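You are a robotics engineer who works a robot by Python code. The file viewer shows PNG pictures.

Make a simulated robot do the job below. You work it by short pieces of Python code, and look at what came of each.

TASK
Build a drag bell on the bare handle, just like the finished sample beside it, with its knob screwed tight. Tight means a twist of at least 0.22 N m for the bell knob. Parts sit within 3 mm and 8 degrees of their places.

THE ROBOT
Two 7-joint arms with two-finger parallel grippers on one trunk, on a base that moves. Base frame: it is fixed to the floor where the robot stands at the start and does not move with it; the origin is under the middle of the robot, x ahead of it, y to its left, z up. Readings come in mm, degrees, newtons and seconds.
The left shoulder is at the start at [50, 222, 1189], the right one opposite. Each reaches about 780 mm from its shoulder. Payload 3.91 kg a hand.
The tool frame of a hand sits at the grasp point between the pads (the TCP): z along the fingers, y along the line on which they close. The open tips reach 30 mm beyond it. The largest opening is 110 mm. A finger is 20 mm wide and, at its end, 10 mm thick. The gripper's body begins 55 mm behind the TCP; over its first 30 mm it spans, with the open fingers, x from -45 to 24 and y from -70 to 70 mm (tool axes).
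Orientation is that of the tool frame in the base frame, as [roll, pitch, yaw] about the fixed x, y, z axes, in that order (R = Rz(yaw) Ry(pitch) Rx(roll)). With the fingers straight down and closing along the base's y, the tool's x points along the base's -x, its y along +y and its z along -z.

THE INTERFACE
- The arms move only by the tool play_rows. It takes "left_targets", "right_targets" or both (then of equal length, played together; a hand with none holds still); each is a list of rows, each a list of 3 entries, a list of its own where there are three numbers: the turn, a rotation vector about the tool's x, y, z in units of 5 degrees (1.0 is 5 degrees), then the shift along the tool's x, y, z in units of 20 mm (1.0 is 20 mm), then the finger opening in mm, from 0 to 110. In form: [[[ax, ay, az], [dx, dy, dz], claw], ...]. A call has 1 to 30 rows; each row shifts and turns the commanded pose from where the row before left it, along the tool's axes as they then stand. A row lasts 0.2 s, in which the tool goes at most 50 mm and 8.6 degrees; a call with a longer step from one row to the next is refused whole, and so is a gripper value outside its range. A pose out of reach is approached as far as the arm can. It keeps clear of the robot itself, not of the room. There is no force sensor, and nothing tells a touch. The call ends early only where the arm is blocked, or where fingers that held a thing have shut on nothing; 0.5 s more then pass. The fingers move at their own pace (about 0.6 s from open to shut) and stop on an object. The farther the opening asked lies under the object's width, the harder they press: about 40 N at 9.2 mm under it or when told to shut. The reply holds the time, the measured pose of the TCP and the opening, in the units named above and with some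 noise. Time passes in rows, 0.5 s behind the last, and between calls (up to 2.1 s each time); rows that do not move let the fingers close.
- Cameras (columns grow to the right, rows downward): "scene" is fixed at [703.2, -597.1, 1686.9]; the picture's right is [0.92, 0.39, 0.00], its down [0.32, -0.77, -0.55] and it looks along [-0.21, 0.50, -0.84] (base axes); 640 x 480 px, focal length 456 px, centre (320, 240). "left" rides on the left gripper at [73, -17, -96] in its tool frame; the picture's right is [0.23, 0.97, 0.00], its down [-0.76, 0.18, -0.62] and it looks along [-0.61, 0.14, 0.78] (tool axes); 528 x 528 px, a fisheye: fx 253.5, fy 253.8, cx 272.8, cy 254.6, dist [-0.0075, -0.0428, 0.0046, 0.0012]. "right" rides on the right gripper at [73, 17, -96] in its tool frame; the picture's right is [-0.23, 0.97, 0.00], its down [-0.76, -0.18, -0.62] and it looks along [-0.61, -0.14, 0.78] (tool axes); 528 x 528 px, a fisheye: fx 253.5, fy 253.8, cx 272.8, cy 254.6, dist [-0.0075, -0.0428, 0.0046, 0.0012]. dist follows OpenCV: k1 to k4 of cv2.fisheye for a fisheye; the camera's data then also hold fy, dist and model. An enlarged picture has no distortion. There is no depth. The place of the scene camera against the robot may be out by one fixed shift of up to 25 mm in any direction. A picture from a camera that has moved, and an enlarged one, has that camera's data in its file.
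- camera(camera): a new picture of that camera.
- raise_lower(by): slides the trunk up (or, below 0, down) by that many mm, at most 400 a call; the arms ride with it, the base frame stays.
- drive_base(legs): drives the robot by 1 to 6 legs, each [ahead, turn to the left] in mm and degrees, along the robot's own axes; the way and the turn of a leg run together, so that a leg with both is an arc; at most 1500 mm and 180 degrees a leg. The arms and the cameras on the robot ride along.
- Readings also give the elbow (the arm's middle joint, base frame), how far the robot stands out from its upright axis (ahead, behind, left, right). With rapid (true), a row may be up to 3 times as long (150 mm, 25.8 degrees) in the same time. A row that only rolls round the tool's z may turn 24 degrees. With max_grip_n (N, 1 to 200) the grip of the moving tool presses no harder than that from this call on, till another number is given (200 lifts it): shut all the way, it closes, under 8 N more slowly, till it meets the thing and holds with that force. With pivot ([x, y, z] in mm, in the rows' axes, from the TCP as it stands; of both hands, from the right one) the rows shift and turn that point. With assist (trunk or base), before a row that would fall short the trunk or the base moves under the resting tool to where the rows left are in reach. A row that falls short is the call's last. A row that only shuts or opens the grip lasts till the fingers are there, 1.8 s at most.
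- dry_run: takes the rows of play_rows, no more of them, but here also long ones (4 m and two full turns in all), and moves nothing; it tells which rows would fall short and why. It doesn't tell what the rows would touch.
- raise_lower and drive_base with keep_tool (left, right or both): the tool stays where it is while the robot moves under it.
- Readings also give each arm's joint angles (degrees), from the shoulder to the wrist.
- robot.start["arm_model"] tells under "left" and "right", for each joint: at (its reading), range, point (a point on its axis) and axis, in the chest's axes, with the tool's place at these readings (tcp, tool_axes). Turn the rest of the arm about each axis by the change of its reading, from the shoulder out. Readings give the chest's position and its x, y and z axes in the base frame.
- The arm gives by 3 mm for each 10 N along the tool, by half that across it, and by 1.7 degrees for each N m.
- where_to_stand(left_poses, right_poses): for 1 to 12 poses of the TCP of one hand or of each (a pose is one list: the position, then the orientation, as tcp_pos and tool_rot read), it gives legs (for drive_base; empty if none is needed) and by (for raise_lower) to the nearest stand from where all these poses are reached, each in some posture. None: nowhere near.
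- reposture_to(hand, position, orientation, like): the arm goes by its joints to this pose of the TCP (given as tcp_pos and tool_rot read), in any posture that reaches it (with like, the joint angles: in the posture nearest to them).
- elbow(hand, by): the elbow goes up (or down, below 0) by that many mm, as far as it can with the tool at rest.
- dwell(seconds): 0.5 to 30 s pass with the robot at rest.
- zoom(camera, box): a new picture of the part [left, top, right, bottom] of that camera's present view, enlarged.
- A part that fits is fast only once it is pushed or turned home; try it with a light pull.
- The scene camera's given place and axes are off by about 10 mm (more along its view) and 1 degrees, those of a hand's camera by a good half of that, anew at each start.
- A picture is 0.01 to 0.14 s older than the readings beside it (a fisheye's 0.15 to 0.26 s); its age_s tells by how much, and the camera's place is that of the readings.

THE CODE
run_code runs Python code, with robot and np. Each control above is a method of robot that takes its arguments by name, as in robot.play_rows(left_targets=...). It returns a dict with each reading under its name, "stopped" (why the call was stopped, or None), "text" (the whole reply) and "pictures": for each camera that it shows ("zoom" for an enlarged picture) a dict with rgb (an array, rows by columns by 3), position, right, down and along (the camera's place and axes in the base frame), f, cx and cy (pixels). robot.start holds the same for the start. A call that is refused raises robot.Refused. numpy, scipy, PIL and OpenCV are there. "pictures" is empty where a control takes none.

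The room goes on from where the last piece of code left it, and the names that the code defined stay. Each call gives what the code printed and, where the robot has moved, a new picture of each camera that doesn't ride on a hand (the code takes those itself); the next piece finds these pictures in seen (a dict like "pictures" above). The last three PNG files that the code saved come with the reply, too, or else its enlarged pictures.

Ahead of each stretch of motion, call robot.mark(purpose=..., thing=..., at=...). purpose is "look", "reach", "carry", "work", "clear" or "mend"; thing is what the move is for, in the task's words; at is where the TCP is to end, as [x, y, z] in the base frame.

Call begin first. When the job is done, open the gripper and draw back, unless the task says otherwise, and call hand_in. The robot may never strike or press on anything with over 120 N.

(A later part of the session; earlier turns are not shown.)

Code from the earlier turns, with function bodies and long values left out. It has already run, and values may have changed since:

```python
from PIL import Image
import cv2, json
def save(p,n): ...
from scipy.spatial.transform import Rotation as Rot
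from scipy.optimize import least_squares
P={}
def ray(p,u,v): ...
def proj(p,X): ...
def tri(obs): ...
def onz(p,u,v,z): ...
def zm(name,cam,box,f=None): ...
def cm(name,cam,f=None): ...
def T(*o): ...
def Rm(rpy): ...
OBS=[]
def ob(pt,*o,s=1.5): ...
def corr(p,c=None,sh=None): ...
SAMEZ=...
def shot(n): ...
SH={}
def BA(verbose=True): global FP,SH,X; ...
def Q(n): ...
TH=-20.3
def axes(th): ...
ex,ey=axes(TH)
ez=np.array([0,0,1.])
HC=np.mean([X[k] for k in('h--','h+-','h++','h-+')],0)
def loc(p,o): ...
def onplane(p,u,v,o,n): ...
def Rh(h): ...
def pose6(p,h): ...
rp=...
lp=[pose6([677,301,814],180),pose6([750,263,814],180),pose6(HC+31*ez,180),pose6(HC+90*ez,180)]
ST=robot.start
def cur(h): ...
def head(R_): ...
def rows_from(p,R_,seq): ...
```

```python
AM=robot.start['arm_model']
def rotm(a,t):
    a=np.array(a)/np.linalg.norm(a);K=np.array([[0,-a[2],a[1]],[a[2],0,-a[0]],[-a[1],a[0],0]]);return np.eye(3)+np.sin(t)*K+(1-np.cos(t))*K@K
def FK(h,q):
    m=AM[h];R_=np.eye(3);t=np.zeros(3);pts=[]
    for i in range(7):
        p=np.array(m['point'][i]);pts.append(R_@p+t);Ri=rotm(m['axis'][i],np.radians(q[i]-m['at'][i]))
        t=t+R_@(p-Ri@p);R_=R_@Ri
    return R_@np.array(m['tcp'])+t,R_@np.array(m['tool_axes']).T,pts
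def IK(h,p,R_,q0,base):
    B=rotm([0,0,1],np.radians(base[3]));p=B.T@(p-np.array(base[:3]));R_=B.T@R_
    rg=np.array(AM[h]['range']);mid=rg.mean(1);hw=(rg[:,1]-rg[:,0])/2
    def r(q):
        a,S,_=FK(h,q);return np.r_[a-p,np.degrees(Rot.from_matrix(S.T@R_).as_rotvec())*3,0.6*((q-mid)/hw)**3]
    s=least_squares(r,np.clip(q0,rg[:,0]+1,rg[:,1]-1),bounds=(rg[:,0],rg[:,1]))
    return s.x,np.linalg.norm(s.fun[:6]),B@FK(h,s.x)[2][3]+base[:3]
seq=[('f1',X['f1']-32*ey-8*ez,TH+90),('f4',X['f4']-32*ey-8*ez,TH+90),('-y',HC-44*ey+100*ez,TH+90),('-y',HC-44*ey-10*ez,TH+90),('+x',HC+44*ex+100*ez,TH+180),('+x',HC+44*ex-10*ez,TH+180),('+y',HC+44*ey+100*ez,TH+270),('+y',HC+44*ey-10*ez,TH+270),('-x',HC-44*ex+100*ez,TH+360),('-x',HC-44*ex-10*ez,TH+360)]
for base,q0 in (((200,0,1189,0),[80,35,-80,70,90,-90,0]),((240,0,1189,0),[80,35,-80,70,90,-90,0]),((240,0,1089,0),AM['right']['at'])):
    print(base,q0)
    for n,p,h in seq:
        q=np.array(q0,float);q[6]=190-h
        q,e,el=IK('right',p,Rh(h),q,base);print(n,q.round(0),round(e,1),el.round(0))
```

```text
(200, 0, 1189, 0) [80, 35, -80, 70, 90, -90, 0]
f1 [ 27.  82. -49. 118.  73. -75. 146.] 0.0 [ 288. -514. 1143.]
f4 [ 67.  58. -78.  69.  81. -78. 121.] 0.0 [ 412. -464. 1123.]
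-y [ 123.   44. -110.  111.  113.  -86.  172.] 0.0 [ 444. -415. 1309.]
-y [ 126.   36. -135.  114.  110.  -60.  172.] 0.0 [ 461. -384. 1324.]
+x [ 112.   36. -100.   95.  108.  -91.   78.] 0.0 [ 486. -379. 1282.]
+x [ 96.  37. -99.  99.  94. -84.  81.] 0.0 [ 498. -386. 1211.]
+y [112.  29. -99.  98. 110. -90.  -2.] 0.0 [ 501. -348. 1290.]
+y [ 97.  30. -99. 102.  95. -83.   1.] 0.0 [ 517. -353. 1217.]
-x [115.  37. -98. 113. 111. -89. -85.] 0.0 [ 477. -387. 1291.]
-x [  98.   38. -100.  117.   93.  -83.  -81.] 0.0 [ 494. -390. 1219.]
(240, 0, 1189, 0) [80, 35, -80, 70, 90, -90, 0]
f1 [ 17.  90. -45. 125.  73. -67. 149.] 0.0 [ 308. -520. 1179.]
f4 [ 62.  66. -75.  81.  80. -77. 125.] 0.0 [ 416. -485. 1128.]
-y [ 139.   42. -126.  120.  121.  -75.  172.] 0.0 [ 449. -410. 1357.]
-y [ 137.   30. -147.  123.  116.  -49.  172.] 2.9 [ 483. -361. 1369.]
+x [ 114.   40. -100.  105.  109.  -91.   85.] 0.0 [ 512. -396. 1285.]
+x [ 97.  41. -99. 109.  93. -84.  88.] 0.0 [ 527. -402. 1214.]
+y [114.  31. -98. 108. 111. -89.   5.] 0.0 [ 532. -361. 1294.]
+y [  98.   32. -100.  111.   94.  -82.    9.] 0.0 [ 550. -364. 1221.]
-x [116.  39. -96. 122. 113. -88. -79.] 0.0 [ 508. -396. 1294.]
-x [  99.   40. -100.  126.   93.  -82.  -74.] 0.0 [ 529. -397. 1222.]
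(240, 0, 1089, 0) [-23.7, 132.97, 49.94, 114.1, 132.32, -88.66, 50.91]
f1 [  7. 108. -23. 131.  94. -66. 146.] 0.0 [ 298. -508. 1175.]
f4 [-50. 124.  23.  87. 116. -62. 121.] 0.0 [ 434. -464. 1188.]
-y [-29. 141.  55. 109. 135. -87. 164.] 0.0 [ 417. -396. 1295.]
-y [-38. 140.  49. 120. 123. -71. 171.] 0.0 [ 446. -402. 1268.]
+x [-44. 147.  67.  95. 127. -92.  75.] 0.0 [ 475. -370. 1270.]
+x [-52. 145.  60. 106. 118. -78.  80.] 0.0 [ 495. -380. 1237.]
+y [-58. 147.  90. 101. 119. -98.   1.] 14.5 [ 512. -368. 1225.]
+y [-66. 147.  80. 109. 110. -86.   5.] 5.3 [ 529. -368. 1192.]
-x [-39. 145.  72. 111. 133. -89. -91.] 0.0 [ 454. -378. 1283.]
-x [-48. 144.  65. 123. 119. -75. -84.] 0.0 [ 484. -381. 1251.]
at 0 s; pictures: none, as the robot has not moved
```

```python
base=(232,80,1189,-7)
for n,p,h in seq+[('pre1',X['f1']-32*ey+60*ez,TH+90)]:
    q=np.array([80,35,-80,70,90,-90,190-h],float)
    q,e,el=IK('right',p,Rh(h),q,base);print(n,q.round(0),round(e,1),el.round(0))
qa=np.array(AM['right']['at']);B=rotm([0,0,1],np.radians(base[3]))
for t in np.linspace(0,1,9):
    a,S,pts=FK('right',qa+(q-qa)*t);print((B@a+base[:3]).round(0),(B@S)[:,2],(B@pts[3]+base[:3]).round(0))
for n,p,h in [('cap',np.array([677,301,814.]),200),('hub',HC+90*ez,200),('hub',HC+31*ez,200),('knob',np.array([750,263,814.]),250),('hub',HC+50*ez,280)]:
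    q,e,el=IK('left',p,Rh(h),np.array(AM['left']['at']),base);print(n,q.round(0),round(e,1),el.round(0))
```

```text
f1 [ 37.  83. -58. 109.  77. -73. 130.] 0.0 [ 260. -442. 1151.]
f4 [ 69.  52. -78.  55.  82. -79. 106.] 0.0 [ 412. -390. 1121.]
-y [ 121.   51. -107.  112.  110.  -90.  162.] 0.0 [ 404. -385. 1288.]
-y [ 96.  53. -99. 116.  92. -85. 166.] 0.0 [ 418. -396. 1208.]
+x [ 113.   41. -101.   98.  108.  -92.   70.] 0.0 [ 453. -351. 1278.]
+x [ 96.  42. -98. 102.  93. -85.  73.] 0.0 [ 463. -359. 1209.]
+y [113.  35. -99. 104. 110. -90.  -9.] 0.0 [ 469. -329. 1288.]
+y [ 97.  36. -99. 108.  94. -83.  -6.] 0.0 [ 483. -336. 1216.]
-x [115.  45. -98. 118. 111. -91. -95.] 0.0 [ 432. -367. 1283.]
-x [ 97.  46. -99. 122.  92. -84. -91.] 0.0 [ 447. -373. 1214.]
pre1 [ 49.  87. -59. 113.  84. -81. 130.] 0.0 [ 250. -445. 1175.]
[ 545. -175. 1197.] [ 0.  0. -1.] [ 326. -364. 1380.]
[ 549. -242. 1189.] [ 0.06 -0.03 -1.  ] [ 289. -382. 1368.]
[ 543. -301. 1173.] [ 0.09 -0.05 -0.99] [ 258. -399. 1348.]
[ 531. -348. 1145.] [ 0.1  -0.05 -0.99] [ 233. -413. 1322.]
[ 520. -381. 1108.] [ 0.09 -0.03 -1.  ] [ 218. -424. 1291.]
[ 513. -397. 1065.] [ 0.08 -0.01 -1.  ] [ 212. -434. 1258.]
[ 511. -399. 1020.] [ 0.05  0.01 -1.  ] [ 216. -440. 1227.]
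[ 516. -388.  977.] [ 0.03  0.01 -1.  ] [ 229. -444. 1198.]
[ 525. -370.  940.] [ 0.  0. -1.] [ 250. -445. 1175.]
cap [ 57.  55. -82.  99.  68. -74.  72.] 0.0 [ 494.  507. 1090.]
hub [107. -18. -93.  59. 108. -92. 103.] 0.0 [ 559.  154. 1269.]
hub [ 99. -17. -94.  62. 100. -88. 105.] 0.0 [ 570.  156. 1229.]
knob [ 62.  41. -81.  78.  71. -76. 115.] 0.0 [ 540.  447. 1078.]
hub [ 123.  -23. -123.   62.  142.  -70.  172.] 3.8 [ 522.  136. 1324.]
at 0 s; pictures: none, as the robot has not moved
```

```python
LOG=[]
def upd(r,show=('right','left')):
    global ST
    ST=r;LOG.append({k:v for k,v in r.items() if k!='pictures'})
    print('stopped',r['stopped'],'t',r.get('clock'),'chest',r.get('chest position'))
    for h in show:
        p,R_=cur(h);print(h,p,'head %.2f'%head(R_),'tilt',np.degrees(R_[:2,2]),'w',r[h+'_width'],r[h+'_joint angles'])
    return r
robot.mark(purpose='reach',thing='fins of the drag bell',at=[533,-198,1197])
r=upd(robot.drive_base(legs=[[122,40],[130,-50]]));print(r['text'])
cm('R1','right','a.png');cm('L1','left','b.png')
```

```text
stopped None t 4.9 chest [231.7, 66.9, 1188.6]
right [ 519.1 -215.7 1195.3] head 167.50 tilt [0. 0.] w 109.8 [-23.7, 133.0, 49.8, 114.1, 132.3, -88.6, 50.9]
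left [ 633.2   14.5 1197.2] head 167.60 tilt [-0.08  0.12] w 109.9 [118.8, 18.7, -89.2, 89.1, 117.4, -100.0, 73.0]
clock: 4.9
left_tcp_pos: [633.2, 14.5, 1197.2]
left_tool_rot: [179.9, -0.1, 167.6]
left_width: 109.9
left_joint angles: [118.8, 18.7, -89.2, 89.1, 117.4, -100.0, 73.0]
left_elbow: [592.4, 292.6, 1331.5]
right_tcp_pos: [519.1, -215.7, 1195.3]
right_tool_rot: [180.0, 0.0, 167.5]
right_width: 109.8
right_joint angles: [-23.7, 133.0, 49.8, 114.1, 132.3, -88.6, 50.9]
right_elbow: [284.6, -384.3, 1379.6]
trunk travel left (down, up): [-431.0, 52.0]
robot x, y, heading: [232.7, 65.7, -12.1]
stands out: [447.0, 293.0, 356.0, 502.0]
chest position: [231.7, 66.9, 1188.6]
chest axes: [[0.9765, -0.2154, 0.0001], [0.2154, 0.9765, -0.0001], [0.0, 0.0001, 1.0]]
at 5 s; pictures: scene, a.png, b.png
```

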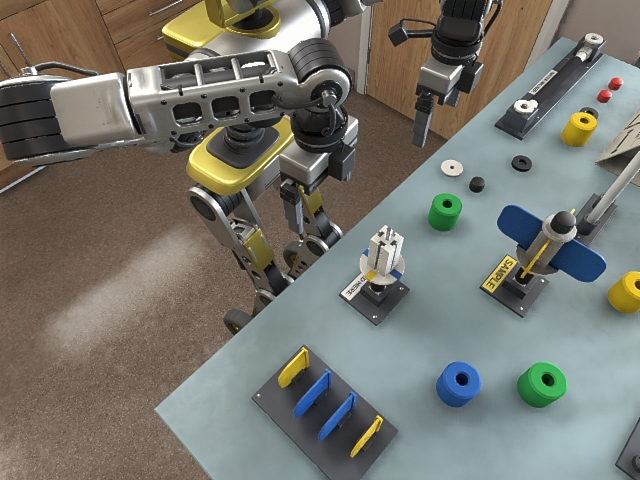

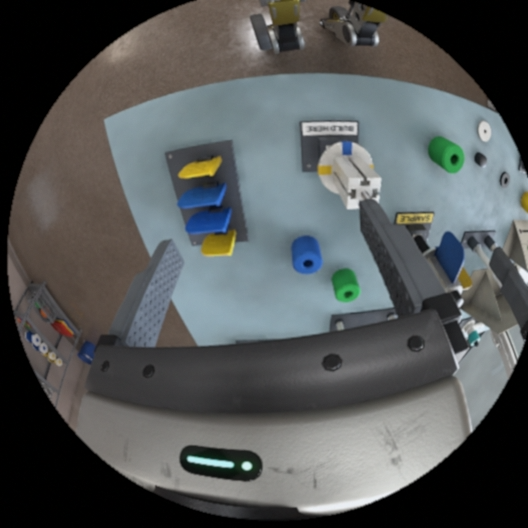

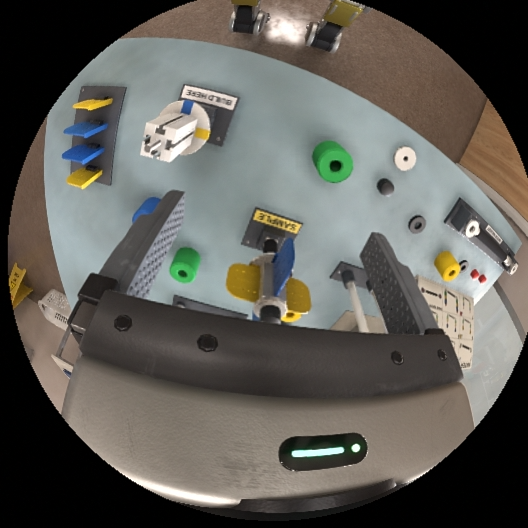

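```python
zm('R1hub','right',[295,115,395,215],'a.png')
zm('R1fin','right',[150,135,275,260],'b.png')
zm('L1samp','left',[212,203,332,323],'c.png')
def pred(n,names=None):
    H,W=P[n]['rgb'].shape[:2]
    print(n,{k:tuple(np.round(proj(Q(n),X[k])[0],1).tolist()) for k in (names or X) if 0<proj(Q(n),X[k])[0,0]<W and 0<proj(Q(n),X[k])[0,1]<H})
for n in('R1hub','R1fin','L1samp'): pred(n)
```

```text
R1hub {'h++': (363.4, 489.3), 'h+-': (224.3, 501.0), 'h-+': (390.3, 355.3), 'h--': (236.0, 369.6), 'lab+-': (50.8, 179.8), 'lab--': (50.1, 113.6), 'scr1': (261.0, 304.1), 'scr2': (68.9, 322.0), 'slab--': (463.7, 512.2), 'stud': (334.9, 476.2)}
R1fin {'f1': (292.1, 209.2), 'f2': (322.4, 324.8), 'f3': (347.9, 422.6), 'f4': (369.8, 507.7), 'scr3': (115.6, 119.4)}
L1samp {'scr4': (157.9, 170.6), 'scr5': (308.3, 216.6), 'slab++': (366.5, 133.6), 'slab+-': (180.2, 72.8), 'slab-+': (385.9, 97.1), 'slab--': (195.9, 31.7)}
at 5 s; pictures: a.png, b.png, c.png
```

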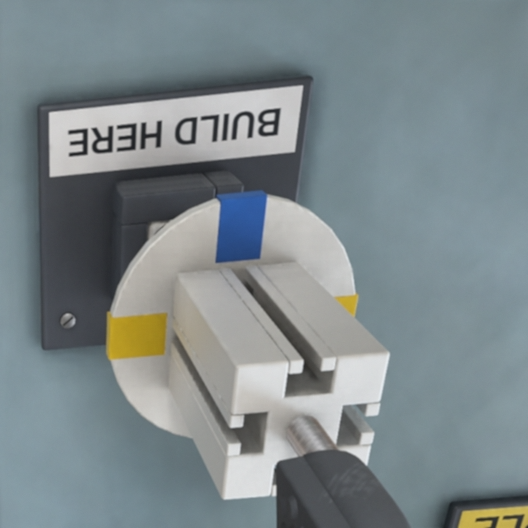

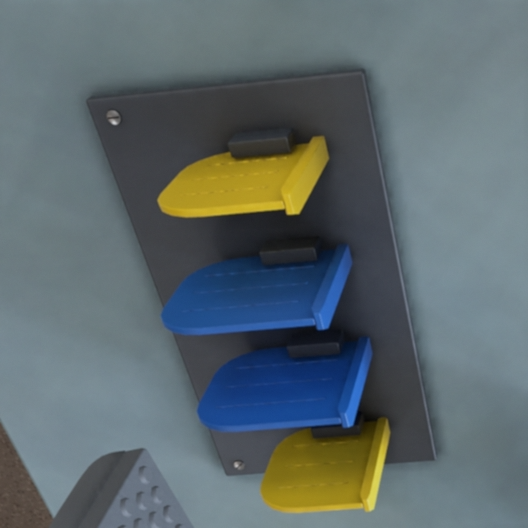

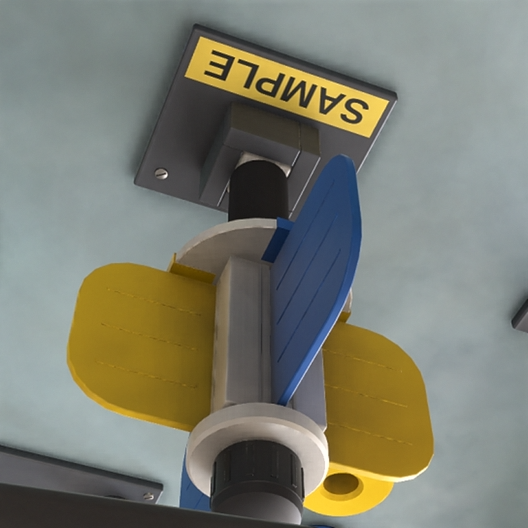

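```python
zm('L1hub','left',[140,80,240,165],'a.png')
zm('L1knob','left',[320,140,430,235],'b.png')
zm('R1knob','right',[430,120,510,190],'c.png')
for n in('L1hub','L1knob','R1knob'): pred(n)
```

```text
L1hub {'h++': (245.0, 490.4), 'h+-': (99.6, 437.9), 'h-+': (258.5, 346.7), 'h--': (96.2, 282.0), 'lab+-': (251.3, 178.0), 'lab--': (257.3, 106.9), 'scr1': (437.7, 411.9), 'scr2': (254.5, 337.9), 'stud': (128.2, 414.5)}
L1knob {'cap': (370.1, 158.7), 'green': (63.7, 225.5), 'knob': (267.6, 298.5), 'ring': (400.5, 432.8)}
R1knob {'cap': (312.9, 383.7), 'green': (190.2, 471.5), 'h-+': (48.3, 520.6), 'h--': (3.5, 524.7), 'knob': (273.7, 456.0), 'ring': (349.2, 477.3), 'scr1': (10.7, 505.7)}
at 5 s; pictures: a.png, b.png, c.png
```

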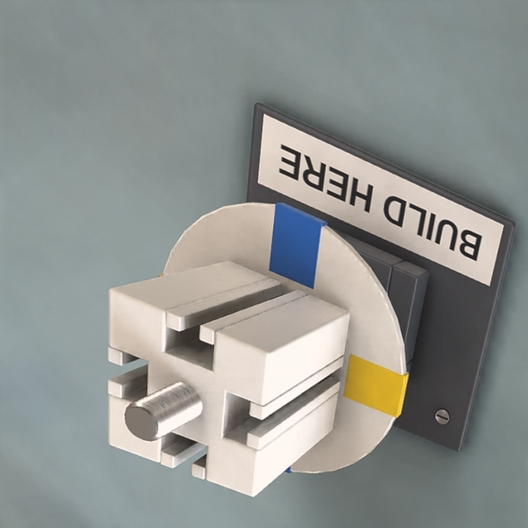

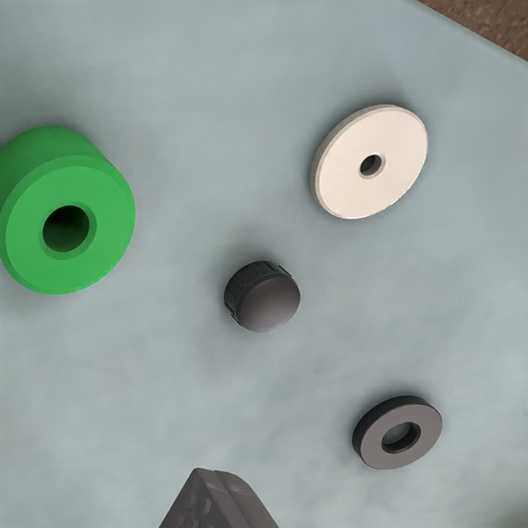

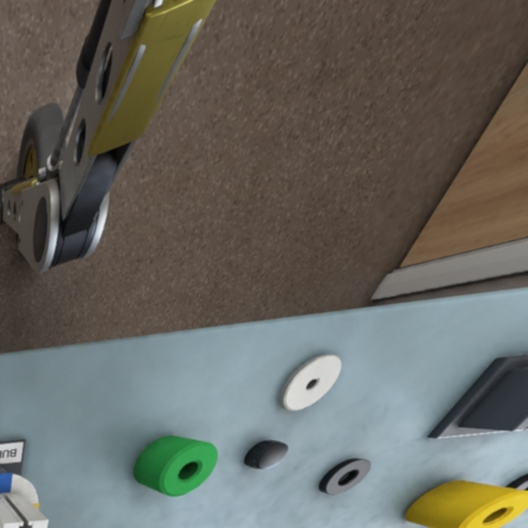

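```python
ob('h--',('R1hub',237,366),('L1hub',109,289));ob('h-+',('R1hub',390,352),('L1hub',268,352));ob('h+-',('R1hub',223,499),('L1hub',109,444));ob('h++',('L1hub',253,496))
ob('stud',('L1hub',141,422))
ob('lab--',('R1hub',49,112),('L1hub',264,113));ob('lab+-',('R1hub',50,177),('L1hub',258,184))
ob('lab-+',('R1hub',303,85),('L1hub',505,224),('L0hub',355,183));ob('lab++',('R1hub',295,152),('L1hub',489,286),('L0hub',335,218),('R0hub',269,137))
SAMEZ[1]+=['lab-+','lab++']
ob('scr1',('L1hub',442,416.5));ob('scr2',('R1hub',68,320));ob('scr3',('R1fin',113,118));ob('scr4',('L1samp',161,174))
ob('slab--',('L1samp',200,36));ob('slab+-',('L1samp',184,77));ob('slab-+',('L1samp',389,101));ob('slab++',('L1samp',370,137))
ob('cap',('L1knob',371,165),('R1knob',313,384));ob('ring',('L1knob',401,437),('R1knob',348,478));ob('green',('L1knob',67,229),('R1knob',190,471));ob('knob',('L1knob',270,303),s=3)
ob('f1',('R1fin',292,209),s=3);ob('f2',('R1fin',322,324),s=3);ob('f3',('R1fin',347,421),s=3);ob('f4',('R1fin',367,507),s=3)
BA()
for n,s_,h in(('R0',robot.start,'right'),('R1',ST,'right'),('L0',robot.start,'left'),('L1',ST,'left')):
    R_=Rm(s_[h+'_tool_rot']);print(n,R_.T@(P[n]['position']-s_[h+'_tcp_pos']),np.round(R_.T@P[n]['along'],4).tolist(),np.round(R_.T@P[n]['right'],4).tolist())
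print(SH)
```

```text
cost 23.213377213592857 FP [ 9.68  0.73 29.11]
scene [-15.02  -4.98 -13.38   0.59  -0.65   0.28] [2.33 2.55 2.49 0.16 0.16 0.09]
left [-4.21 -3.82  0.83  0.17  0.26 -0.28] [0.49 1.19 1.59 0.12 0.15 0.11]
right [ 5.38 -9.24 -0.71 -0.16 -0.44 -0.15] [0.42 1.22 1.58 0.14 0.12 0.1 ]
fing [ 0.25  0.11 -0.59 -5.66 -2.15 -0.15 -0.33  3.34  2.04 -1.15  1.36 -0.58 -1.05  1.02 -1.85  1.49  1.83 -4.06 -0.19 -0.96 -0.79  1.12 -0.11  1.34]
cap [678.21 304.06 788.62] [1.57 2.03 2.78]
f1 [ 536.9  -340.01  877.56] [1.06 1.09 2.41]
f2 [ 592.83 -360.47  877.54] [1.16 1.15 2.41]
f3 [ 648.5  -380.97  877.56] [1.28 1.2  2.41]
f4 [ 704.96 -402.04  877.57] [1.41 1.27 2.41]
green [697.27 127.07 848.98] [1.3  1.25 2.43]
h++ [ 641.63 -115.78 1002.39] [0.76 0.63 2.03]
h+- [ 626.69 -156.52 1002.43] [0.74 0.58 2.03]
h-+ [ 600.82 -100.71 1002.33] [0.67 0.55 2.02]
h-- [ 585.88 -141.74 1002.29] [0.66 0.54 2.02]
knob [751.52 265.86 804.41] [2.12 2.44 3.39]
lab++ [603.59 -67.17 787.44] [1.05 0.97 2.37]
lab+- [ 565.61 -170.47  787.46] [1.01 0.93 2.37]
lab-+ [578.83 -57.82 787.4 ] [1.02 0.98 2.37]
lab-- [ 540.63 -161.29  787.46] [0.97 0.91 2.37]
ring [848.07 392.15 791.05] [2.23 2.54 2.83]
scr1 [662.46 -97.54 788.47] [1.17 1.03 2.43]
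scr2 [ 629.77 -185.63  788.45] [1.17 1.02 2.44]
scr3 [ 474.79 -432.91  788.53] [1.03 1.27 2.44]
scr4 [916.09 -46.25 788.46] [1.94 1.31 2.45]
scr5 [948.23  41.95 788.45] [2.04 1.52 2.44]
slab++ [889.11  72.43 787.46] [1.85 1.41 2.37]
slab+- [851.79 -31.21 787.44] [1.73 1.23 2.38]
slab-+ [865.08  81.16 787.39] [1.78 1.4  2.37]
slab-- [826.88 -22.11 787.41] [1.65 1.21 2.38]
stud [ 613.46 -128.33 1032.7 ] [0.68 0.56 2.03]
R0 [ 70.76  17.21 -95.65] [-0.6067, -0.1389, 0.7827] [-0.2252, 0.9743, -0.0017]
R1 [ 71.96  16.41 -96.5 ] [-0.6074, -0.1418, 0.7817] [-0.2271, 0.9739, 0.0002]
L0 [ 72.  -17.4 -97.3] [-0.6071, 0.1408, 0.782] [0.2272, 0.9738, 0.001]
L1 [ 72.7 -16.4 -95.5] [-0.6093, 0.1386, 0.7808] [0.2257, 0.9741, 0.0031]
{('left', np.float64(329.8), np.float64(16.5), np.float64(1292.9)): array([ 0.04,  0.14,  0.03,  0.06, -0.03,  0.02]), ('left', np.float64(558.8), np.float64(13.9), np.float64(1292.8)): array([-0.2 , -0.19,  0.03, -0.07,  0.06, -0.  ]), ('right', np.float64(270.2), np.float64(-197.9), np.float64(1292.2)): array([-0.08,  0.12, -0.07, -0.  ,  0.05, -0.02]), ('right', np.float64(452.4), np.float64(-184.1), np.float64(1291.8)): array([ 0.26,  0.01,  0.04,  0.02, -0.08,  0.02])}
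at 5 s; pictures: none, as the robot has not moved
```

```python
base=(232,66.5,1189,-12.4)
HC=np.mean([X[k] for k in('h--','h+-','h++','h-+')],0)
pre=X['f1']-32*ey;pre[2]=962
q,e,el=IK('right',pre,Rh(TH+90),np.array([80,35,-80,70,90,-90,120.]),base);print(q,e,el)
robot.mark(purpose='reach',thing='first yellow fin',at=pre.tolist())
p6=pose6(pre,TH+90)
r=upd(robot.reposture_to(hand='right',position=p6[:3],orientation=p6[3:],like=[float(v) for v in q]))
cm('R2','right','a.png')
pred('R2')
```

```text
[ 76.04  77.51 -81.46 111.84  85.32 -86.38 132.14] 0.0012800128736138137 [ 251.69 -458.42 1171.82]
stopped None t 9.1 chest [231.9, 66.8, 1188.4]
right [ 526.2 -371.1  962.8] head 69.50 tilt [-0.06  0.13] w 109.8 [73.0, 77.3, -77.9, 111.6, 85.0, -87.1, 132.1]
left [ 633.4   14.4 1197. ] head 167.60 tilt [-0.08  0.12] w 109.9 [119.0, 18.7, -89.5, 89.1, 117.6, -99.8, 72.9]
R2 {'f1': (256.2, 155.8), 'f2': (338.9, 139.5), 'f3': (412.0, 132.5), 'f4': (466.7, 133.3), 'lab+-': (192.9, 10.2), 'lab--': (169.7, 19.9), 'scr3': (264.0, 223.6)}
at 9 s; pictures: scene, a.png
```

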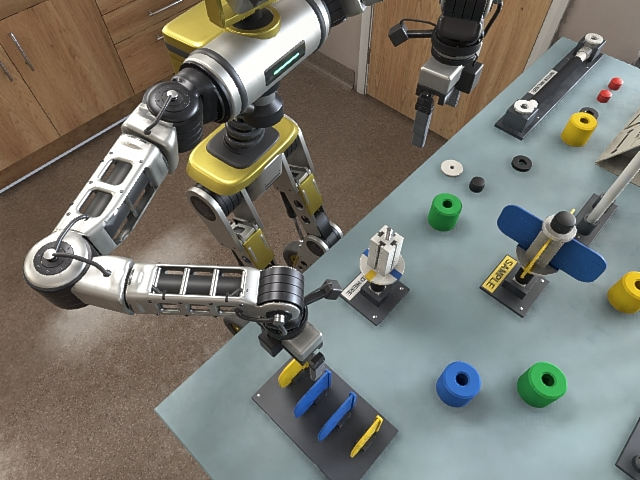

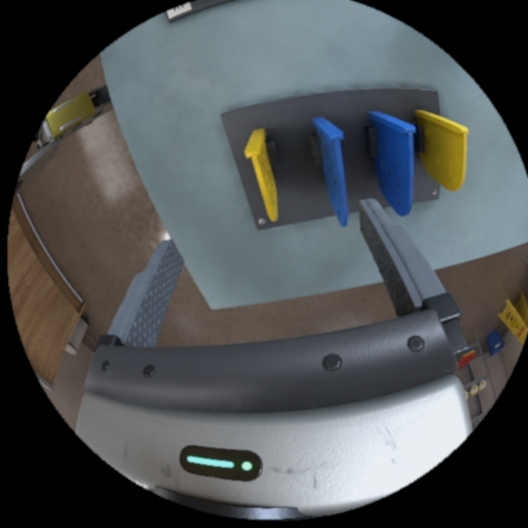

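```python
zm('R2f1','right',[208,122,318,232],'a.png')
zm('R2f23','right',[300,105,425,230],'b.png')
zm('R2f4','right',[400,105,475,205],'c.png')
for n in('R2f1','R2f23','R2f4'): pred(n)
```

```text
R2f1 {'f1': (239.4, 191.9), 'scr3': (275.2, 492.9)}
R2f23 {'f2': (131.0, 232.5), 'f3': (421.3, 159.3)}
R2f4 {'f3': (82.3, 275.5), 'f4': (375.1, 203.0)}
at 9 s; pictures: a.png, b.png, c.png
```

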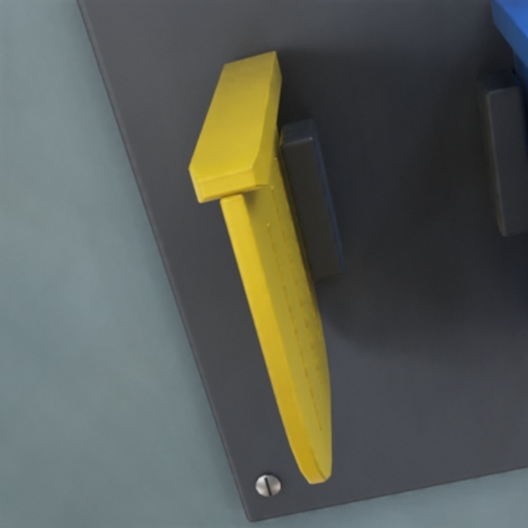

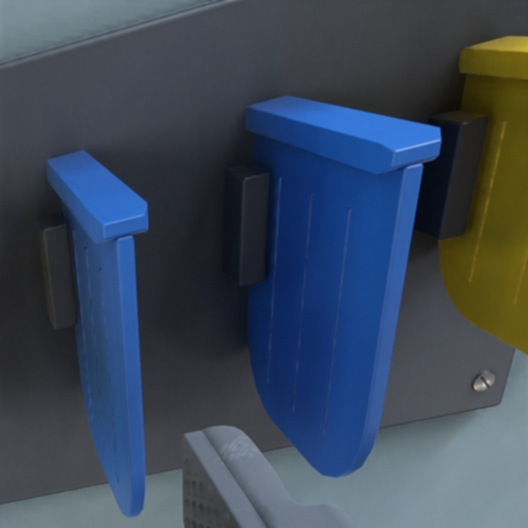

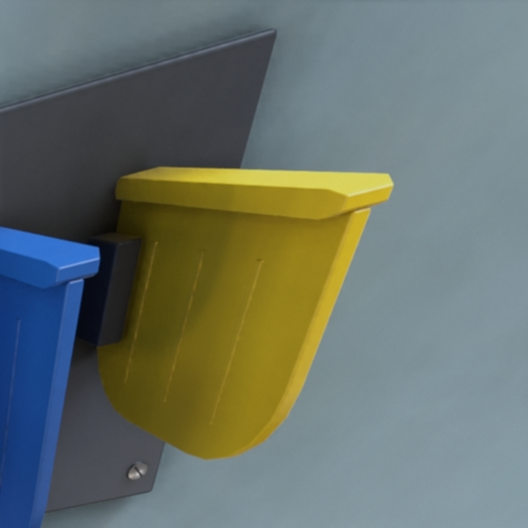

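```python
def crop(n,box,k=5,marks=(),lines=(),gain=True):
    x0,y0,x1,y1=box;a=P[n]['rgb'][y0:y1,x0:x1].astype(np.float32)
    a=cv2.resize(a,None,fx=k,fy=k,interpolation=cv2.INTER_CUBIC)
    if gain:
        a=a+1.2*(a-cv2.GaussianBlur(a,(0,0),3*k));lo,hi=np.percentile(a,[0.5,99.7]);a=(a-lo)/(hi-lo)*255
    a=np.ascontiguousarray(np.clip(a,0,255).astype(np.uint8))
    f=lambda u,v:(int(round((u-x0+.5)*k-.5)),int(round((v-y0+.5)*k-.5)))
    st=10 if k>=4 else (20 if k>=2 else 50)
    for u in range(-(-x0//st)*st,x1,st):
        cv2.line(a,(f(u,0)[0],0),(f(u,0)[0],6),(255,0,0));cv2.putText(a,str(u),(f(u,0)[0]-11,18),0,.35,(255,60,60))
        for v in range(-(-y0//st)*st,y1,st): cv2.circle(a,f(u,v),1,(255,0,0),-1)
    for v in range(-(-y0//st)*st,y1,st):
        cv2.putText(a,str(v),(1,f(0,v)[1]+4),0,.35,(255,60,60))
    for u,v in marks: cv2.drawMarker(a,f(u,v),(255,0,255),cv2.MARKER_CROSS,9,1)
    for l in lines: cv2.polylines(a,[np.array([f(*p) for p in l],np.int32)],False,(255,0,255),1,cv2.LINE_AA)
    return a
def sv(a,f): Image.fromarray(a).save(f)
sv(np.vstack([np.hstack([crop('R2f1',(180,140,280,220)),crop('R2f23',(75,180,175,260))]),np.hstack([crop('R2f23',(360,110,460,190)),crop('R2f4',(305,155,405,235))])]),'a.png')
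sv(np.vstack([np.hstack([crop('S0fin1',(255,25,355,105)),crop('S0fin1',(395,150,495,230))]),np.hstack([crop('S0fin1',(540,290,640,370)),crop('S0fin2',(430,165,530,245))])]),'b.png')
```

```text
at 9 s; pictures: a.png, b.png
```

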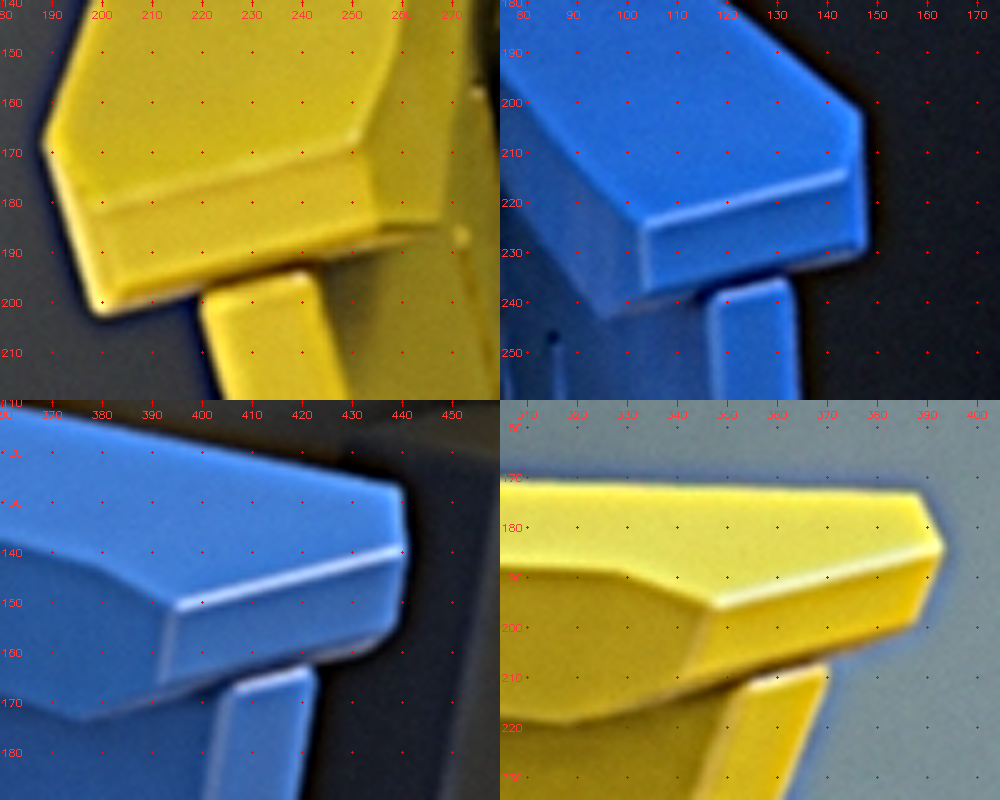

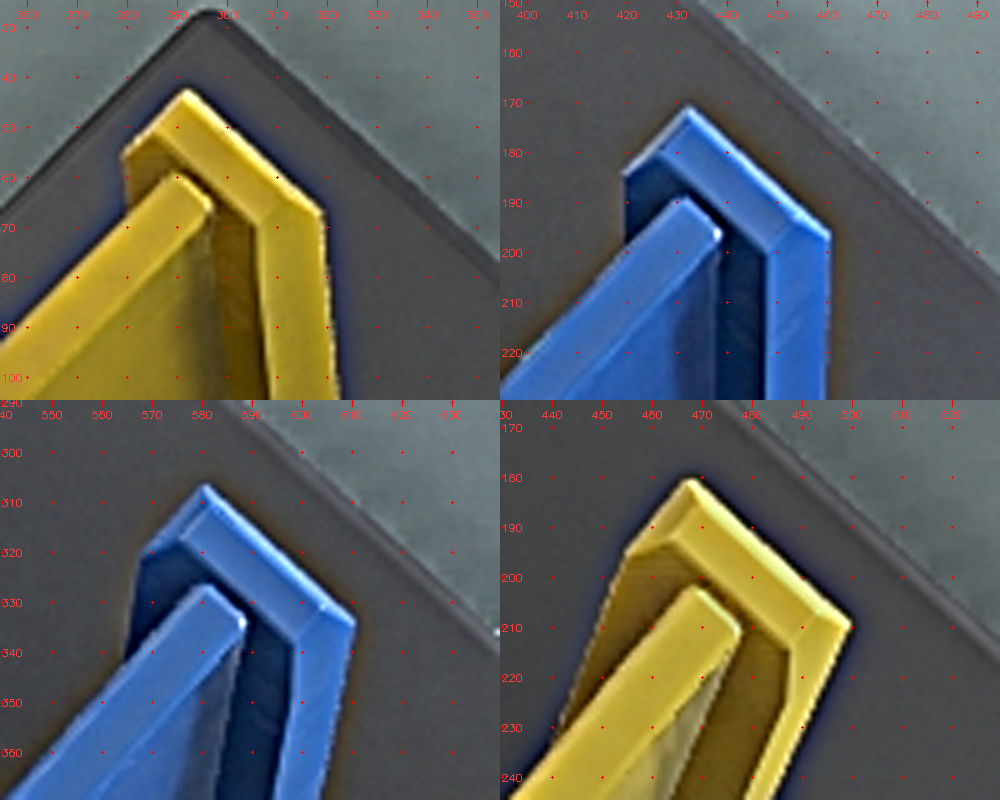

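```python
OBS=[o for o in OBS if not(o[0] in('f1','f2','f3','f4') and o[1].startswith('S0'))]
ob('f1',('R2f1',226,183),('S0fin1',298.7,56.5),s=1);ob('f2',('R2f23',124.7,226.5),('S0fin1',439.7,186.5),s=1)
ob('f3',('R2f23',416,152.5),('S0fin1',589.5,323.7),s=1);ob('f4',('R2f4',367.7,197.5),('S0fin2',478,199),s=1)
ob('scr3',('R2f1',268,485));ob('scr6',('R2f23',484,381),('R1fin',238,465));SAMEZ[0].append('scr6')
BA();print([v for v in SH.values()])
for f,n,pts in(('f1','R2f1',[(220,198),(242,194),(284,455),(304,445),(189,168),(224,64),(275,51)]),('f2','R2f23',[(116,238),(133,235),(132,475),(145,472)]),('f3','R2f23',[(405,166),(422,163),(365,420),(381,420)]),('f4','R2f4',[(353,211),(369,207),(284,395),(299,393)])):
    print(f,[loc(onz(Q(n),u,v,X[f][2]-2),X[f]) for u,v in pts])
print('root back', [loc(onplane(Q('R2f1'),u,v,X['f1']+2.2*ey,ey),X['f1']) for u,v in[(189,168),(257,150),(224,64),(275,51)]])
print('root back', [loc(onplane(Q('R2f4'),u,v,X['f4']-5.5*ex,ex),X['f4']) for u,v in[(328,189),(319,219),(119,177),(116,199)]])
R_=Rm(ST['right_tool_rot']);print(R_.T@(P['R2']['position']-ST['right_tcp_pos']),Rh(TH+90).T@(P['R2']['position']-pre),pre)
```

```text
cost 29.800228561569995 FP [ 9.67  0.77 29.08]
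scene [-15.16  -3.49 -10.7    0.75  -0.61   0.19] [2.1  2.15 1.96 0.12 0.15 0.07]
left [-4.81 -3.77  0.48  0.17  0.47 -0.23] [0.41 1.18 1.56 0.11 0.11 0.09]
right [ 4.92 -9.06 -0.5  -0.11 -0.24 -0.11] [0.35 1.19 1.54 0.1  0.09 0.09]
fing [ 0.65 -0.68 -0.44 -6.4  -4.05 -0.3  -2.16  3.43  2.8  -0.79  1.81 -0.47 -2.11  0.95 -2.72  1.   -0.33 -4.9  -2.25 -1.7  -0.52  1.66  0.2   1.95]
cap [677.27 305.55 790.13] [1.37 1.65 2.56]
f1 [ 535.82 -338.44  877.15] [0.42 0.48 2.04]
f2 [ 592.16 -359.29  877.16] [0.43 0.55 2.04]
f3 [ 648.23 -379.88  877.09] [0.5  0.61 2.03]
f4 [ 704.34 -400.72  877.18] [0.61 0.68 2.02]
green [696.53 128.38 850.05] [1.08 0.97 2.28]
h++ [ 641.29 -114.84 1002.74] [0.51 0.51 1.95]
h+- [ 626.43 -155.55 1002.74] [0.45 0.46 1.95]
h-+ [ 600.56  -99.87 1002.68] [0.45 0.43 1.95]
h-- [ 585.69 -140.86 1002.61] [0.41 0.42 1.95]
knob [750.58 267.37 805.79] [1.92 2.17 3.23]
lab++ [603.17 -65.62 788.15] [0.75 0.64 2.12]
lab+- [ 565.39 -168.8   788.14] [0.65 0.59 2.12]
lab-+ [578.43 -56.33 788.11] [0.73 0.66 2.13]
lab-- [ 540.44 -159.68  788.14] [0.63 0.57 2.12]
ring [846.84 393.81 792.84] [1.93 2.07 2.61]
scr1 [662.06 -95.78 788.91] [0.81 0.7  2.13]
scr2 [ 629.54 -183.85  788.86] [0.78 0.71 2.14]
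scr3 [ 475.09 -430.55  788.87] [0.57 0.68 2.13]
scr4 [915.3 -44.2 788.9] [1.38 0.95 2.14]
scr5 [947.32  44.11 788.9 ] [1.48 1.09 2.14]
scr6 [ 690.74 -510.24  788.88] [0.87 1.2  2.15]
slab++ [888.21  74.35 788.19] [1.39 1.01 2.13]
slab+- [850.95 -29.3  788.14] [1.27 0.88 2.13]
slab-+ [864.22  83.05 788.12] [1.35 1.   2.13]
slab-- [826.09 -20.25 788.12] [1.21 0.86 2.13]
stud [ 613.2  -127.51 1033.  ] [0.45 0.46 1.97]
[array([ 0.03,  0.14,  0.1 ,  0.06, -0.05,  0.03]), array([-0.26, -0.14,  0.03, -0.05,  0.08, -0.  ]), array([-0.05,  0.13, -0.11, -0.01,  0.06, -0.02]), array([ 0.19,  0.1 , -0.01,  0.05, -0.05,  0.03]), array([-0.04, -0.22,  0.05, -0.06,  0.02,  0.01])]
f1 [array([ -1.96,  -2.56, 875.15]), array([  1.75,  -2.79, 875.15]), array([ -3.65, -51.64, 875.15]), array([  0.64, -50.4 , 875.15]), array([ -5.51,   3.12, 875.15]), array([  4.31,  16.33, 875.15]), array([ 12.35,  16.24, 875.15])]
f2 [array([ -1.58,  -2.44, 875.16]), array([  2.16,  -2.69, 875.16]), array([ -1.47, -64.14, 875.16]), array([  2.06, -64.02, 875.16])]
f3 [array([ -0.77,  -2.59, 875.09]), array([  2.63,  -2.84, 875.09]), array([ -1.03, -61.82, 875.09]), array([  3.03, -62.78, 875.09])]
f4 [array([ -0.34,  -2.63, 875.18]), array([  2.84,  -2.63, 875.18]), array([ -0.44, -43.8 , 875.18]), array([  3.22, -44.14, 875.18])]
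root back [array([ -6.2 ,   2.2 , 871.26]), array([  5.47,   2.2 , 870.83]), array([ -6.33,   2.2 , 787.68]), array([  5.74,   2.2 , 788.54])]
root back [array([ -5.5 ,   2.64, 872.75]), array([ -5.5 ,  -3.08, 873.13]), array([ -5.5 ,   2.72, 791.04]), array([ -5.5 ,  -3.23, 791.6 ])]
[ 73.39  16.65 -95.1 ] [ 72.3   17.83 -96.  ] [ 525.8  -370.02  962.  ]
at 9 s; pictures: none, as the robot has not moved
```

```python
from math import comb
CMD={'right':(pre.copy(),TH+90),'left':(np.array([633.3,14.5,1197.]),167.6)}
def prof(n,a=0.3):
    t=np.linspace(0,1,2001);v=np.minimum(1,np.minimum(t,1-t)/a);s=np.r_[0,np.cumsum((v[1:]+v[:-1])/2)];return np.interp(np.arange(1,n+1)/n,t,s/s[-1])
def bez(cp,s):
    cp=np.array(cp,float);k=len(cp)-1;t=np.linspace(0,1,600)[:,None]
    C=sum(comb(k,i)*t**i*(1-t)**(k-i)*cp[i] for i in range(k+1));L=np.r_[0,np.cumsum(np.linalg.norm(np.diff(C,axis=0),axis=1))]
    if L[-1]<1e-9: return np.tile(cp[0],(len(s),1))
    return np.stack([np.interp(s,L/L[-1],C[:,j]) for j in range(3)],1)
def line(h,p1,h1,n,w,via=(),start=None,a=0.3):
    p0,h0=start or CMD[h];s=prof(n,a)
    if h1 is None: h1=h0
    return [(p,h0+(h1-h0)*t,w) for p,t in zip(bez([p0,*via,p1],s),s)]
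def mkrows(h,path): return rows_from(CMD[h][0],Rh(CMD[h][1]),[(p,Rh(a),w) for p,a,w in path])
def go(dry=False,show=None,**k):
    paths={h:k.pop(h) for h in('left','right') if h in k}
    rows={h+'_targets':mkrows(h,p) for h,p in paths.items()}
    if dry:
        for h,r in rows.items(): print(h,len(r),'max step',max(np.linalg.norm(x[1]) for x in r)*20,'turn',max(np.linalg.norm(x[0]) for x in r)*5)
        t=robot.dry_run(**rows)['text'];print(t);return 'every row is in reach' in t
    r=robot.play_rows(**rows,**k)
    for h,p in paths.items(): CMD[h]=(np.array(p[-1][0]),p[-1][1]);print('cmd',h,CMD[h])
    return upd(r,show or tuple(paths))
MNT={'right':(np.array([72.3,17.2,-95.8]),np.array([[-.2268,.9739,0],[-.7612,-.1773,-.6238],[-.6075,-.1415,.7816]]).T),'left':(np.array([72.3,-17.2,-95.8]),np.array([[.2268,.9739,0],[-.7612,.1773,-.6238],[-.6075,.1415,.7816]]).T)}
def tool(n):
    p=P[n];t,M=MNT[p['cam']];R_=Rot.from_matrix(np.stack([p['right'],p['down'],p['along']],1)@M.T).as_matrix();return p['position']-R_@t,R_
def ptool(n):
    p,R_=tool(n);print(n,'tool by camera',p,'head %.2f'%head(R_),'tilt',np.degrees(R_[:2,2]))
for n in('R0','R1','R2','L0','L1'): ptool(n)
G=32;GZ=8
g1=X['f1']-G*ey-GZ*ez
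pr=line('right',g1,None,13,26);pl=line('left',np.array([677.3,305.5,890]),160,13,80,via=[np.array([665,230,1100.])])
if go(dry=True,right=pr,left=pl):
    robot.mark(purpose='reach',thing='first yellow fin',at=g1.tolist())
    go(right=pr,left=pl)
    cm('R3','right','a.png');ptool('R3');zm('R3z','right',[190,130,330,290],'b.png');cm('L2','left','c.png');ptool('L2');pred('R3z')
```

```text
R0 tool by camera [ 342.53 -215.08 1196.42] head 179.99 tilt [0.02 0.02]
R1 tool by camera [ 519.24 -216.57 1195.99] head 167.48 tilt [-0.01 -0.01]
R2 tool by camera [ 526.1  -369.78  962.03] head 69.42 tilt [0.01 0.16]
L0 tool by camera [ 402.05   33.62 1197.05] head -179.98 tilt [-0.03 -0.07]
L1 tool by camera [ 633.11   14.99 1197.  ] head 167.54 tilt [ 0.   -0.06]
left_targets 13 max step 48.0840066132992 turn 0.835164835164871
right_targets 13 max step 10.205796839461335 turn 0.0
every row is in reach
cmd left (array([677.3, 305.5, 890. ]), np.float64(160.0))
cmd right (array([ 524.72, -368.45,  869.15]), np.float64(69.7))
stopped None t 12.2 chest [232.5, 67.5, 1191.4]
left [676.6 305.2 886.3] head 160.10 tilt [0.16 0.15] w 80.0 [86.6, 69.8, -108.3, 110.4, 81.0, -70.4, 34.8]
right [ 523.3 -367.7  868.9] head 69.50 tilt [-0.06  0.13] w 25.3 [62.3, 73.8, -83.1, 106.7, 76.8, -73.5, 132.4]
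R3 tool by camera [ 524.97 -369.07  869.11] head 69.51 tilt [0.05 0.14]
L2 tool by camera [677.61 304.57 888.58] head 160.09 tilt [-0.08  0.13]
R3z {'f1': (210.0, 321.6), 'scr3': (271.6, 478.7)}
at 12 s; pictures: scene, a.png, b.png, c.png
```

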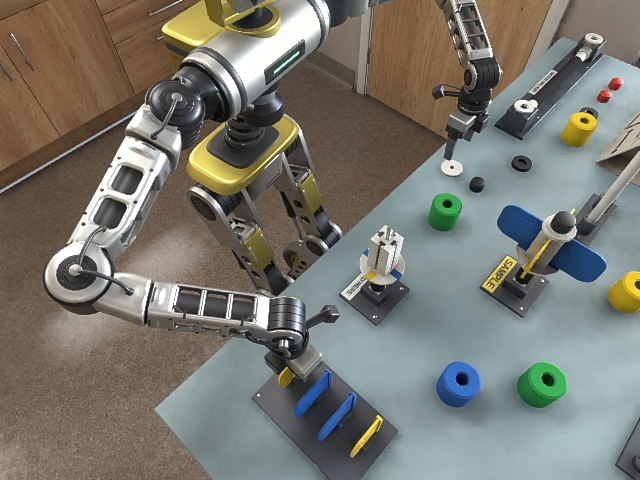

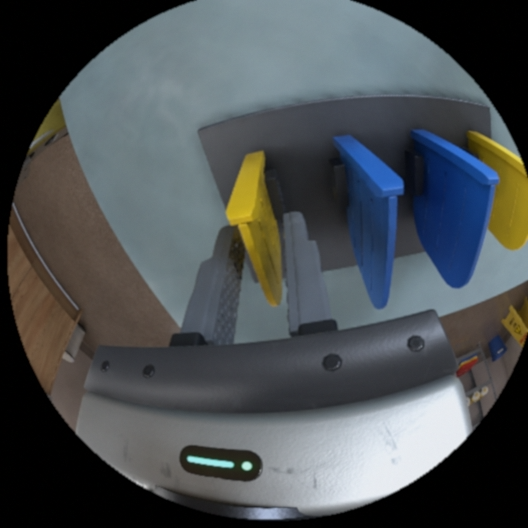

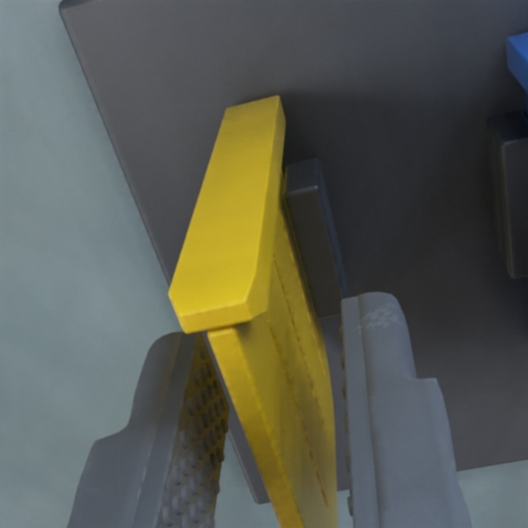

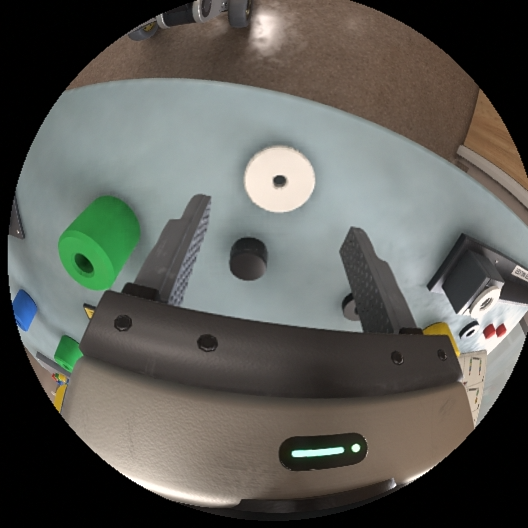

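```python
ob('f1',('R3z',214.5,318))
zm('L2cap','left',[215,135,335,290])
def carry(h,p1,h1,w,lift=30,up=150,dn=60,drop=0,start=None,v=46,om=8.2,ramp=2.5,w1=None,tr=(0,1),via=()):
    p0,h0=start or CMD[h];p0=np.array(p0,float);p1=np.array(p1,float)
    a=p0+lift*ez;b=p1+drop*ez;s=np.linspace(0,1,400)
    C=np.vstack([np.linspace(p0,a,50),bez([a,a+up*ez,*via,b+dn*ez,b],s),np.linspace(b,p1,50)])
    u=np.clip((s-tr[0])/(tr[1]-tr[0]),0,1);u=np.interp(u,np.arange(201)/200,np.r_[0,prof(200,0.12)])
    U=np.r_[np.zeros(50),u,np.ones(50)];Hd=h0+(h1-h0)*U
    c=np.r_[0,np.cumsum(((np.linalg.norm(np.diff(C,axis=0),axis=1)/v)**4+(np.diff(Hd)/om)**4)**.25+1e-9)]
    n=int(np.ceil(c[-1]+ramp));t=prof(n,ramp/n)*c[-1]
    return [(np.array([np.interp(x,c,C[:,j]) for j in range(3)]),float(np.interp(x,c,Hd)),w if (w1 is None or np.interp(x,c,U)<0.1) else w1) for x in t]
def hold(h,w,n=1): return [(CMD[h][0],CMD[h][1],w)]*n
def ppath(p): print(np.array([[*loc(q,HC),a,w] for q,a,w in p]).round(0).astype(int).tolist())
HC=np.mean([X[k] for k in('h--','h+-','h++','h-+')],0);print(HC)
RAD=14.0
t1=HC-(RAD+G)*ey;t1[2]=HC[2]+81.2+10
pr=hold('right',0)+carry('right',t1,TH+90,0,lift=35,up=200,dn=70,drop=10,v=40);ppath(pr)
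if go(dry=True,right=pr):
    robot.mark(purpose='carry',thing='first yellow fin',at=t1.tolist())
    go(right=pr)
    cm('R4','right','a.png');ptool('R4');zm('R4z','right',[200,85,300,185],'b.png');zm('R4t','right',[190,130,330,290],'c.png');pred('R4z')
```

```text
[ 613.49 -127.78 1002.69]
[[0, -257, 869, 70, 0], [0, -257, 877, 70, 0], [0, -257, 900, 70, 0], [0, -255, 937, 70, 0], [0, -247, 975, 70, 0], [0, -233, 1011, 70, 0], [0, -214, 1045, 70, 0], [0, -189, 1074, 70, 0], [0, -160, 1100, 70, 0], [0, -126, 1119, 70, 0], [0, -89, 1130, 70, 0], [0, -54, 1123, 70, 0], [0, -46, 1102, 70, 0], [0, -46, 1094, 70, 0]]
right_targets 14 max step 38.74194755206076 turn 0.0
every row is in reach
cmd right (array([ 597.53, -170.92, 1093.89]), 69.7)
stopped None t 15.7 chest [231.9, 67.4, 1189.1]
right [ 596.1 -170.1 1091.9] head 69.50 tilt [-0.09  0.04] w 3.2 [102.2, 42.5, -87.0, 108.5, 102.2, -97.6, 165.1]
R4 tool by camera [ 595.57 -170.6  1092.38] head 69.48 tilt [-0.04  0.05]
R4z {'h++': (391.5, 117.2), 'h+-': (444.9, 401.0), 'h-+': (129.3, 194.3), 'h--': (220.0, 457.6), 'lab+-': (298.0, 354.9), 'lab-+': (122.5, 19.4), 'lab--': (233.0, 371.9), 'scr2': (460.7, 289.3), 'stud': (280.1, 349.4)}
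at 16 s; pictures: scene, a.png, b.png, c.png
```

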